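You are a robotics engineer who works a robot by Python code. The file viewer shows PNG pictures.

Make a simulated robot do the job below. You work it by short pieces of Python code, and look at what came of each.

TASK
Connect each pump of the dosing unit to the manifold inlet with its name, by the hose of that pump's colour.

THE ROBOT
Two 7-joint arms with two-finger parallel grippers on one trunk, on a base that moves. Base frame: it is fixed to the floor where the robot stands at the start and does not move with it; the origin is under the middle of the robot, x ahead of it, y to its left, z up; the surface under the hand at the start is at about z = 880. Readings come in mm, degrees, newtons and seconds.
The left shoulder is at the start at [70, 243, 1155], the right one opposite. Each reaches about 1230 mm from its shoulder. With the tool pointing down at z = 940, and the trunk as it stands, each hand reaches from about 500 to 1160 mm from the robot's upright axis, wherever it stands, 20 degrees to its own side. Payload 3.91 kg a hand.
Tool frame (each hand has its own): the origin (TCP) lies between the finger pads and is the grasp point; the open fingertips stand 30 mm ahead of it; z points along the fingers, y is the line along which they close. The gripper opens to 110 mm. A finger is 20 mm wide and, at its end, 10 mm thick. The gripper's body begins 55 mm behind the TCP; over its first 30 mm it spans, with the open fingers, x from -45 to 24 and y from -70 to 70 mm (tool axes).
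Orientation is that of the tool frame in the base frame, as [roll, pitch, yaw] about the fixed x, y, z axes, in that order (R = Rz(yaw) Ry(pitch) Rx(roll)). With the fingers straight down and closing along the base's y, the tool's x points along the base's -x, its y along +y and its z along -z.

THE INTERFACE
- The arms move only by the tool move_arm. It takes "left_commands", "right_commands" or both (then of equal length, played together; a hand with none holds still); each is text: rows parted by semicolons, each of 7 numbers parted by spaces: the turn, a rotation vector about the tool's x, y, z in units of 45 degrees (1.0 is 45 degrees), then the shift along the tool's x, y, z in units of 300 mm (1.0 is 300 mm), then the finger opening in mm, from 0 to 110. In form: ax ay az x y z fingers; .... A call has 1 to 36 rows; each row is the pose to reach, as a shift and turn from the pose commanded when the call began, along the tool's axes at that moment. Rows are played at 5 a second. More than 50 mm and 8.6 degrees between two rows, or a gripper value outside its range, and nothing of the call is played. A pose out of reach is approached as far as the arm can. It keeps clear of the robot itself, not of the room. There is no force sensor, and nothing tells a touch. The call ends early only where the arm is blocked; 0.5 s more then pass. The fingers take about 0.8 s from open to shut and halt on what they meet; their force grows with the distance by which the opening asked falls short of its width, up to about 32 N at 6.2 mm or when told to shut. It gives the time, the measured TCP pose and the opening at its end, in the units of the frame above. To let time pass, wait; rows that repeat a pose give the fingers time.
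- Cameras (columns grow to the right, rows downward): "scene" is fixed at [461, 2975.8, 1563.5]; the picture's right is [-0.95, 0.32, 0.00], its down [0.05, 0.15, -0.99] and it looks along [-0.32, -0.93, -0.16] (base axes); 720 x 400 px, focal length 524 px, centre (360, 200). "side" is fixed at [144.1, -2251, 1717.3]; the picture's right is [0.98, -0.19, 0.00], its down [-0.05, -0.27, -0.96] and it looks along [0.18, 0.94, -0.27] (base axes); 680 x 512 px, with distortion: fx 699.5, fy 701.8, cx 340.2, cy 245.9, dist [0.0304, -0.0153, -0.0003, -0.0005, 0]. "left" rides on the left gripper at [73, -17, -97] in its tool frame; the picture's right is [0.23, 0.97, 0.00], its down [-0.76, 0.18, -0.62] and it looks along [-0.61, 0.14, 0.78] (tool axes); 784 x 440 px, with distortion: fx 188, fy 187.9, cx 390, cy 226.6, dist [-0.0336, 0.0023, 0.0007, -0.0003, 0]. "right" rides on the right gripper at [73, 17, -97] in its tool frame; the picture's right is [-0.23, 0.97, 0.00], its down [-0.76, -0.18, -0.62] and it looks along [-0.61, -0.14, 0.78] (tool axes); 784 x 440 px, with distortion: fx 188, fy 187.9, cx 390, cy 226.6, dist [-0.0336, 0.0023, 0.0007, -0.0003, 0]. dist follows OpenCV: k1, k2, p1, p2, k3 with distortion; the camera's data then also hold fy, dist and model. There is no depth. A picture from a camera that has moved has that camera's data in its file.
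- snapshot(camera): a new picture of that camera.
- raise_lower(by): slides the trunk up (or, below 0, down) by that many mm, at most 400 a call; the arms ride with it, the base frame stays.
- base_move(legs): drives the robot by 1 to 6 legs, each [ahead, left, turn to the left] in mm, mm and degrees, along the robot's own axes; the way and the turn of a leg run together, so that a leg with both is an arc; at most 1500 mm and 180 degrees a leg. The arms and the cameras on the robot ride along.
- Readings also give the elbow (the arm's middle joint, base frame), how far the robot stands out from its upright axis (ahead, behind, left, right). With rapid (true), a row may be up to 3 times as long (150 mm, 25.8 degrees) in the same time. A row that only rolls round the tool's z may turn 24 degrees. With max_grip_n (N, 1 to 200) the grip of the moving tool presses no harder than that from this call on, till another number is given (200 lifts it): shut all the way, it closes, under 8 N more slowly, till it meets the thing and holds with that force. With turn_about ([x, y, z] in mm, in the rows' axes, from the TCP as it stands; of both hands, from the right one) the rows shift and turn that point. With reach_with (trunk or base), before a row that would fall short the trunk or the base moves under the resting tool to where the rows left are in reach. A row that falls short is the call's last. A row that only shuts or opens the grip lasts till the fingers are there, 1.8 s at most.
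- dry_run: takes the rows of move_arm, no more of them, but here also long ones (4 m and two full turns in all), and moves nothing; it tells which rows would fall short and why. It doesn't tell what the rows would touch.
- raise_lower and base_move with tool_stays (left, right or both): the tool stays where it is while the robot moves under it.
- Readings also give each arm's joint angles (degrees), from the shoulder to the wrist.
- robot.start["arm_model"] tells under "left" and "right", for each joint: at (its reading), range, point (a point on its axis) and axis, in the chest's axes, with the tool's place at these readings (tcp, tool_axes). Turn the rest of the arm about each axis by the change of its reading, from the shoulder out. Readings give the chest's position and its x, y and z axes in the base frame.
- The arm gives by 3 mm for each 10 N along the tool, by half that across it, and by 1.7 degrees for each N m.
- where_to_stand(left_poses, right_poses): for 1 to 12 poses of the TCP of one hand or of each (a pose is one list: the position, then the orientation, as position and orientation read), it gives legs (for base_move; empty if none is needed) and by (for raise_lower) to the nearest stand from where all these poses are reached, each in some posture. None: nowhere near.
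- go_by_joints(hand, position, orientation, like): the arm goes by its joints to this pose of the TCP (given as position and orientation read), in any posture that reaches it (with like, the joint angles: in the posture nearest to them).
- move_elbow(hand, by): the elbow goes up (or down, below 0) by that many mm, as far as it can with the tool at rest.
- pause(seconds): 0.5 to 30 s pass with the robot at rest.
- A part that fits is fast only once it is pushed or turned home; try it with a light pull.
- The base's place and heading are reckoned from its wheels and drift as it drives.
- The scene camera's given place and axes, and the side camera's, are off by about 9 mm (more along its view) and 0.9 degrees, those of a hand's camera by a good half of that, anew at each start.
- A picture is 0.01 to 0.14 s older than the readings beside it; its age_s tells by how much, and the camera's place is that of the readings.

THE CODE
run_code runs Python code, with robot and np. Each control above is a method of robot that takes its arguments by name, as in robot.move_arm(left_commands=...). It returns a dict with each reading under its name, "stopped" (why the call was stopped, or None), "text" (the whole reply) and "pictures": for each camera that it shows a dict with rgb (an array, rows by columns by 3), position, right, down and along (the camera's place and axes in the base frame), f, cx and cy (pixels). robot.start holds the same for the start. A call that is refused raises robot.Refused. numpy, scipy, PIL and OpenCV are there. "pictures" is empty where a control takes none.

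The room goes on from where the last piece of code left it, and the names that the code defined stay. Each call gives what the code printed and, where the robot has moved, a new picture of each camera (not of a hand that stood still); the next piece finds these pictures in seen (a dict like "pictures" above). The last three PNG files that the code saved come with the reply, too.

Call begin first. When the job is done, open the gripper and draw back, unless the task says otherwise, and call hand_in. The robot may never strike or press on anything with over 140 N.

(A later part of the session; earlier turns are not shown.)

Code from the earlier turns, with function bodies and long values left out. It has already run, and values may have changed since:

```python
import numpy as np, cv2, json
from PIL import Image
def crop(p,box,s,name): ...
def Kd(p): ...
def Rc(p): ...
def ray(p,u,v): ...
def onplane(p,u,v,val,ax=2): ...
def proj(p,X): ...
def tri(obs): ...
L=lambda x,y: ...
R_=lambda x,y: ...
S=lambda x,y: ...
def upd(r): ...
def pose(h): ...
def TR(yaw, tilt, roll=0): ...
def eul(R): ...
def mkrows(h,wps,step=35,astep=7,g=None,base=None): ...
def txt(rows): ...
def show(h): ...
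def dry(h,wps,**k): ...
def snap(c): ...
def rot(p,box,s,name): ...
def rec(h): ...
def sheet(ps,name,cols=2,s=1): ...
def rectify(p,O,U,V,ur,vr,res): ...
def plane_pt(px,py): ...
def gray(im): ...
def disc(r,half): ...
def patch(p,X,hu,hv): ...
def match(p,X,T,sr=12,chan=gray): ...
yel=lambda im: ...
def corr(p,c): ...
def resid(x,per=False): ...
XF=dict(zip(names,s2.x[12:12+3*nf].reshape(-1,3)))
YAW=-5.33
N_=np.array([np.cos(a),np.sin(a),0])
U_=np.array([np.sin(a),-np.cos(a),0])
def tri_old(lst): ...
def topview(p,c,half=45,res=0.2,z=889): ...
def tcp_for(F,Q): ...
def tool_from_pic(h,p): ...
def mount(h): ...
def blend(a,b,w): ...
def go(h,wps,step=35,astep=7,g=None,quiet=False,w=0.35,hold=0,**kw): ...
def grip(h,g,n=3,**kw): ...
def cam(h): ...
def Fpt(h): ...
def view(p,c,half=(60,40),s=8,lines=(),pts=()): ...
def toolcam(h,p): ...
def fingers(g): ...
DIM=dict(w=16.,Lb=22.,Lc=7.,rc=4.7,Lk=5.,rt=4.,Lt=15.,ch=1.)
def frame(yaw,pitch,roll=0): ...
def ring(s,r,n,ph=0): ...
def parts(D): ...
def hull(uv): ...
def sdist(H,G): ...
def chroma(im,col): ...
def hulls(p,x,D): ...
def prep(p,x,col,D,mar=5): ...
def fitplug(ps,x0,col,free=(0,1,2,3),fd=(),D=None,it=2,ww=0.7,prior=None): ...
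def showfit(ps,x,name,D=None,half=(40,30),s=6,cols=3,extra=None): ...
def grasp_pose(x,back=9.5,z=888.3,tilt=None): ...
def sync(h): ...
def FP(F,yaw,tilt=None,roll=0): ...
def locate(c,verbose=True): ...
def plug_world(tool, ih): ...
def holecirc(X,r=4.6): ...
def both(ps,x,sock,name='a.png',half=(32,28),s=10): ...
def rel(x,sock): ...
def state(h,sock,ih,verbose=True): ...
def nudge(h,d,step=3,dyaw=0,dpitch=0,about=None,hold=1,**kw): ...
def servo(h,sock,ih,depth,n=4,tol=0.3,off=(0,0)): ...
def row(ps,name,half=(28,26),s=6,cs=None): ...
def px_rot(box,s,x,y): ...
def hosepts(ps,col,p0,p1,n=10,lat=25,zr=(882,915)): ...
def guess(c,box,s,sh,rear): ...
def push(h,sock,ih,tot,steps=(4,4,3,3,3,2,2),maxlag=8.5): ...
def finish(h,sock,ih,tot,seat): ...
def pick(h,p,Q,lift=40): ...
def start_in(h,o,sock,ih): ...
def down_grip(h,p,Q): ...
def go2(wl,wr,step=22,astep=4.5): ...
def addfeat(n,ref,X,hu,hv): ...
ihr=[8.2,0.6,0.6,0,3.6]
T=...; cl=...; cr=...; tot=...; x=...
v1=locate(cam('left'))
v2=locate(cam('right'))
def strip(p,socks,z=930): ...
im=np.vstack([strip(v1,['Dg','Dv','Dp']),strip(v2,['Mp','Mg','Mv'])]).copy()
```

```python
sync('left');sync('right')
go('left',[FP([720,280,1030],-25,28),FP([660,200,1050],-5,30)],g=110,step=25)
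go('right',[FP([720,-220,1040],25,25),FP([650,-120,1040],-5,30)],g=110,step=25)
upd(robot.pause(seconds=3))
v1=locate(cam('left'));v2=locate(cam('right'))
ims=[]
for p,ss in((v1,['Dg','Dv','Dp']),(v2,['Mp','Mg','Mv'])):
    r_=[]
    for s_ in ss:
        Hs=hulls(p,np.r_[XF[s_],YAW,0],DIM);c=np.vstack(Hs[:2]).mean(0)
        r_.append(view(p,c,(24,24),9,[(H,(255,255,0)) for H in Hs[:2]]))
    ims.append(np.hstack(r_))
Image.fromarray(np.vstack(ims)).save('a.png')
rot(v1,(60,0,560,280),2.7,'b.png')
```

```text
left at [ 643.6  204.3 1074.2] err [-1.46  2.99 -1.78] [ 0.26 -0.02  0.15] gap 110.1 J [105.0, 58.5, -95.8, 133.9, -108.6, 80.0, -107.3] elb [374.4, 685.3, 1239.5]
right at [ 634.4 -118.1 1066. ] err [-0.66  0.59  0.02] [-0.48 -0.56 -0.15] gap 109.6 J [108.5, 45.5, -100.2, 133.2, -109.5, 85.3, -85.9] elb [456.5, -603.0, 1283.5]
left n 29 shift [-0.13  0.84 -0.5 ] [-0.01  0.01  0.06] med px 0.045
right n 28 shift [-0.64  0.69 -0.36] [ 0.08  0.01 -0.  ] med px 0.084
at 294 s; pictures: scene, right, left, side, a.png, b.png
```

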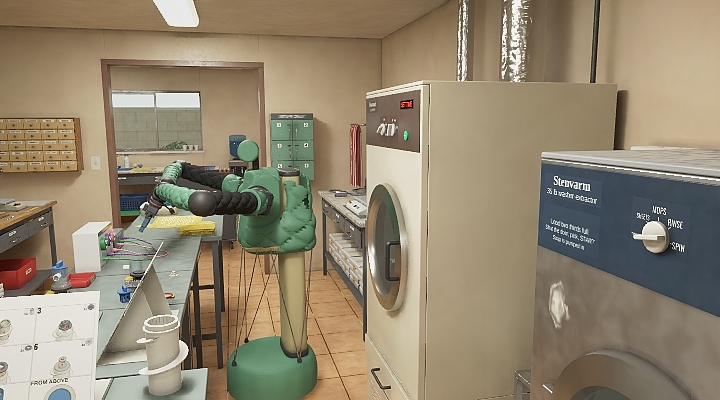

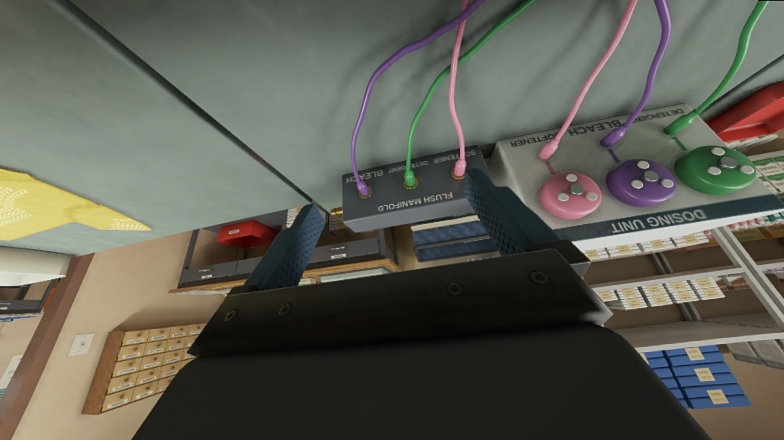

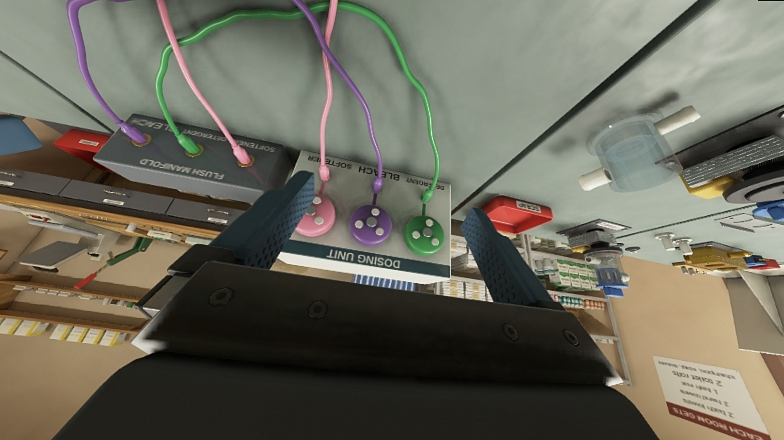

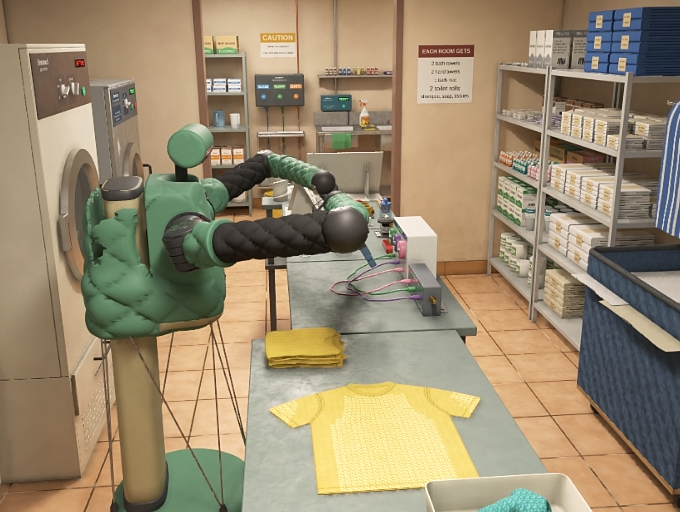

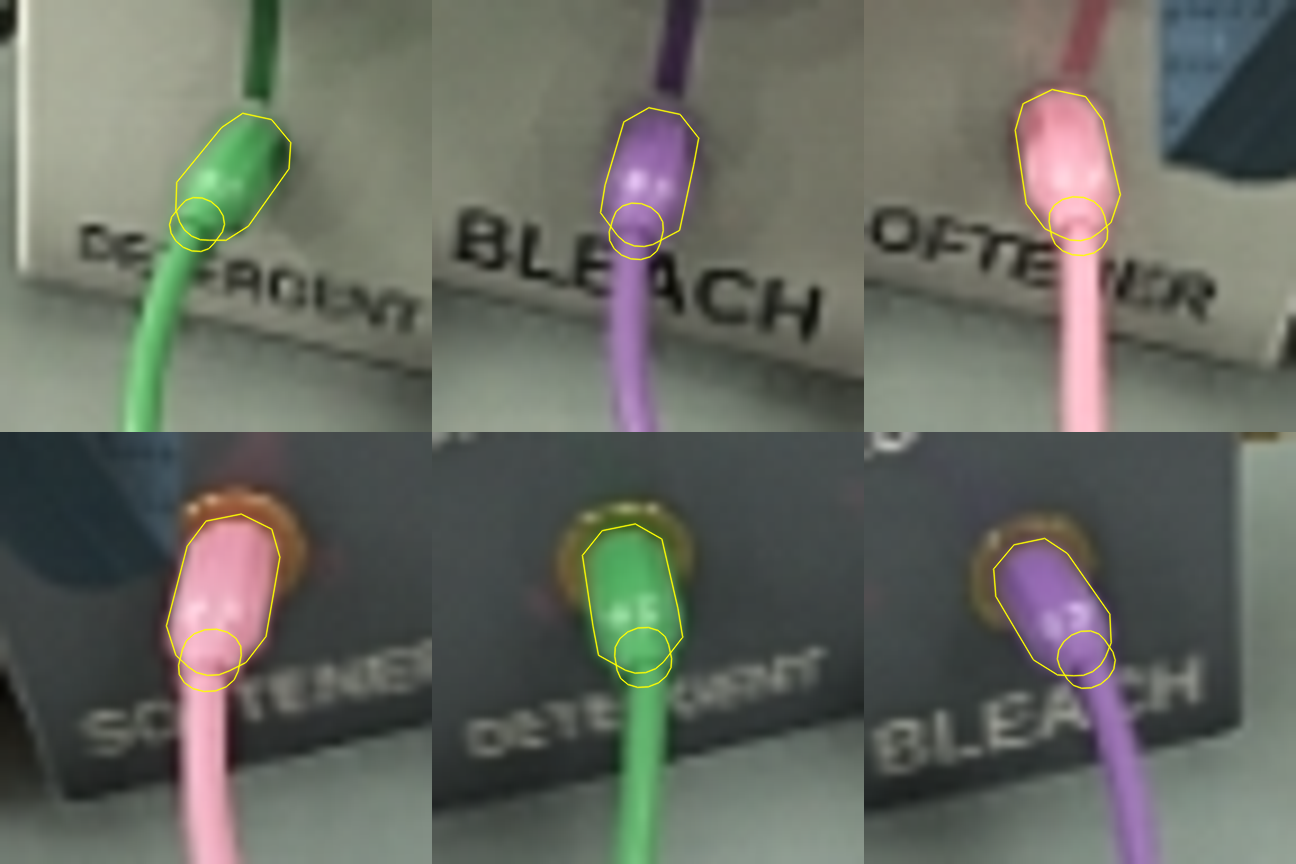

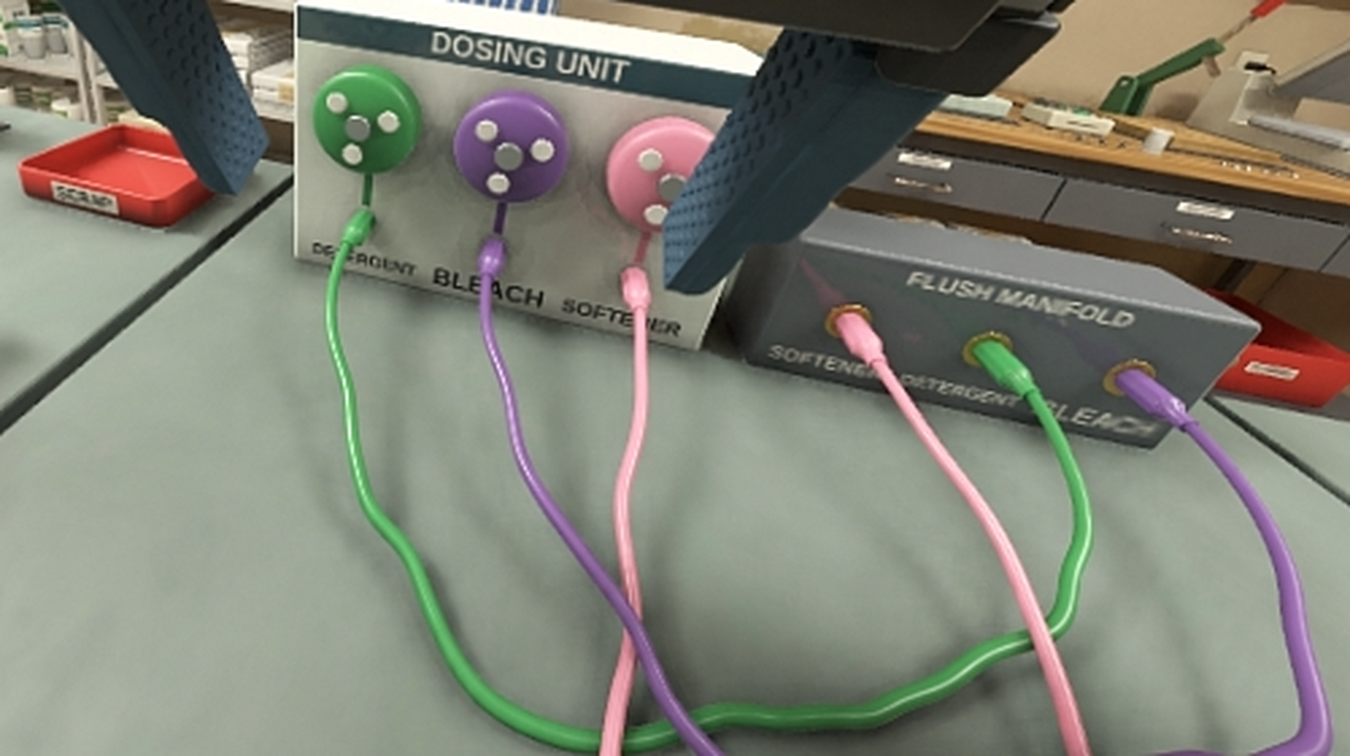

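```python
sync('left');sync('right')
go('left',[FP([630,260,1190],0,10)],g=110)
go('right',[FP([650,-250,1190],0,10)],g=110)
```

```text
left at [ 624.8  258.7 1220.2] err [ 0.01 -1.3   0.66] [ 0.1  -0.1  -0.18] gap 110.1 J [115.5, 58.9, -89.1, 122.2, -76.1, 97.6, -115.9] elb [352.3, 684.1, 1299.2]
right at [ 646.5 -248.9 1218.8] err [ 1.71  1.1  -0.74] [0.49 0.2  0.29] gap 109.6 J [117.1, 57.0, -92.4, 119.7, -76.1, 95.2, -117.0] elb [361.0, -674.1, 1308.5]
at 297 s; pictures: scene, right, left, side
```

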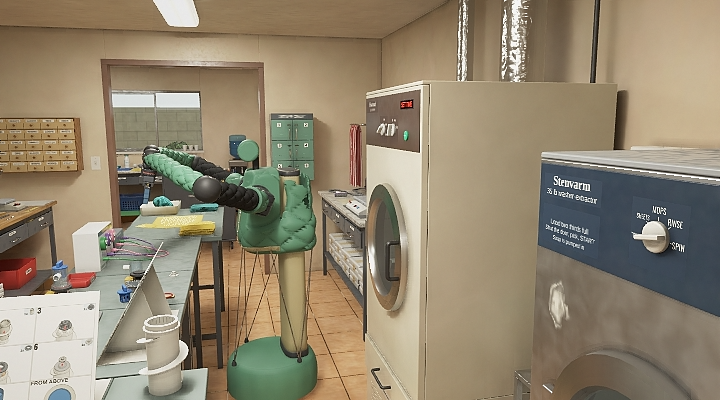

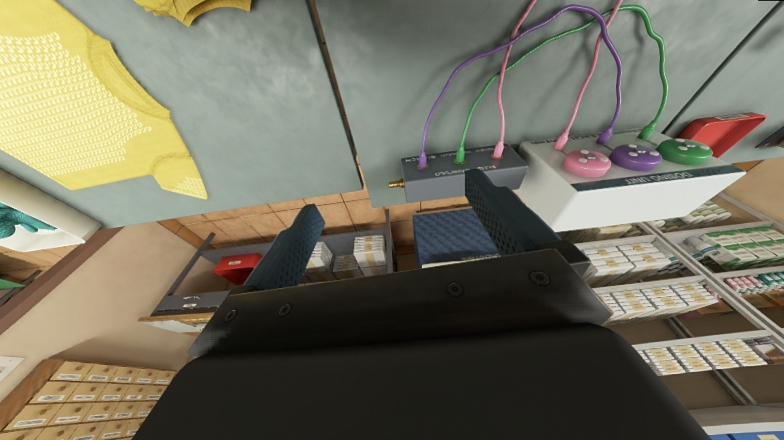

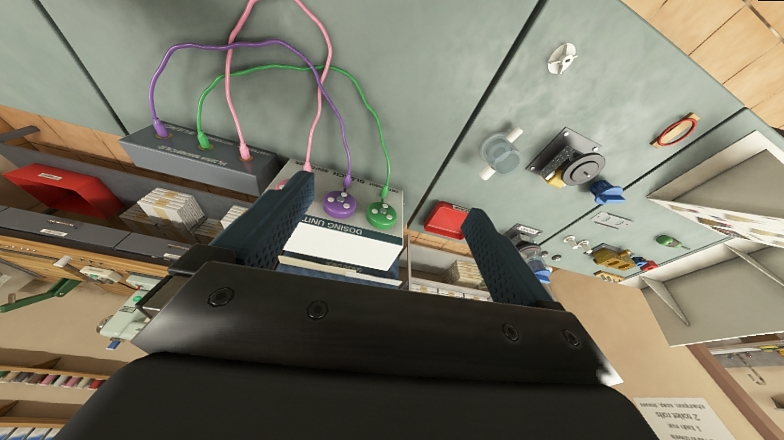

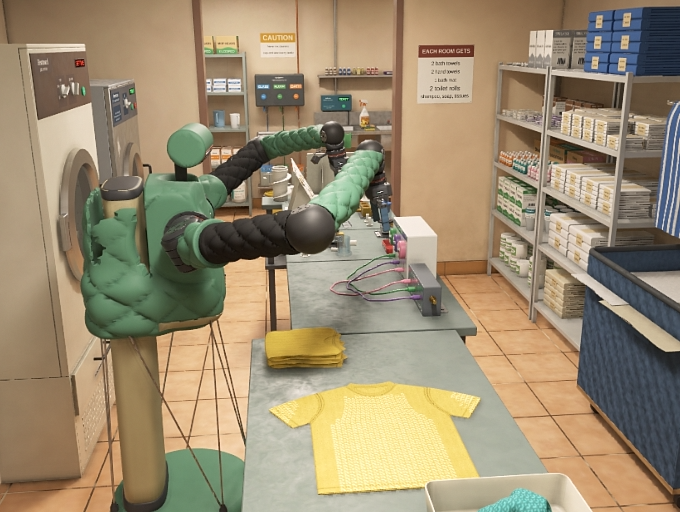

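Request:
hand_in()

```text
Handed in.
```

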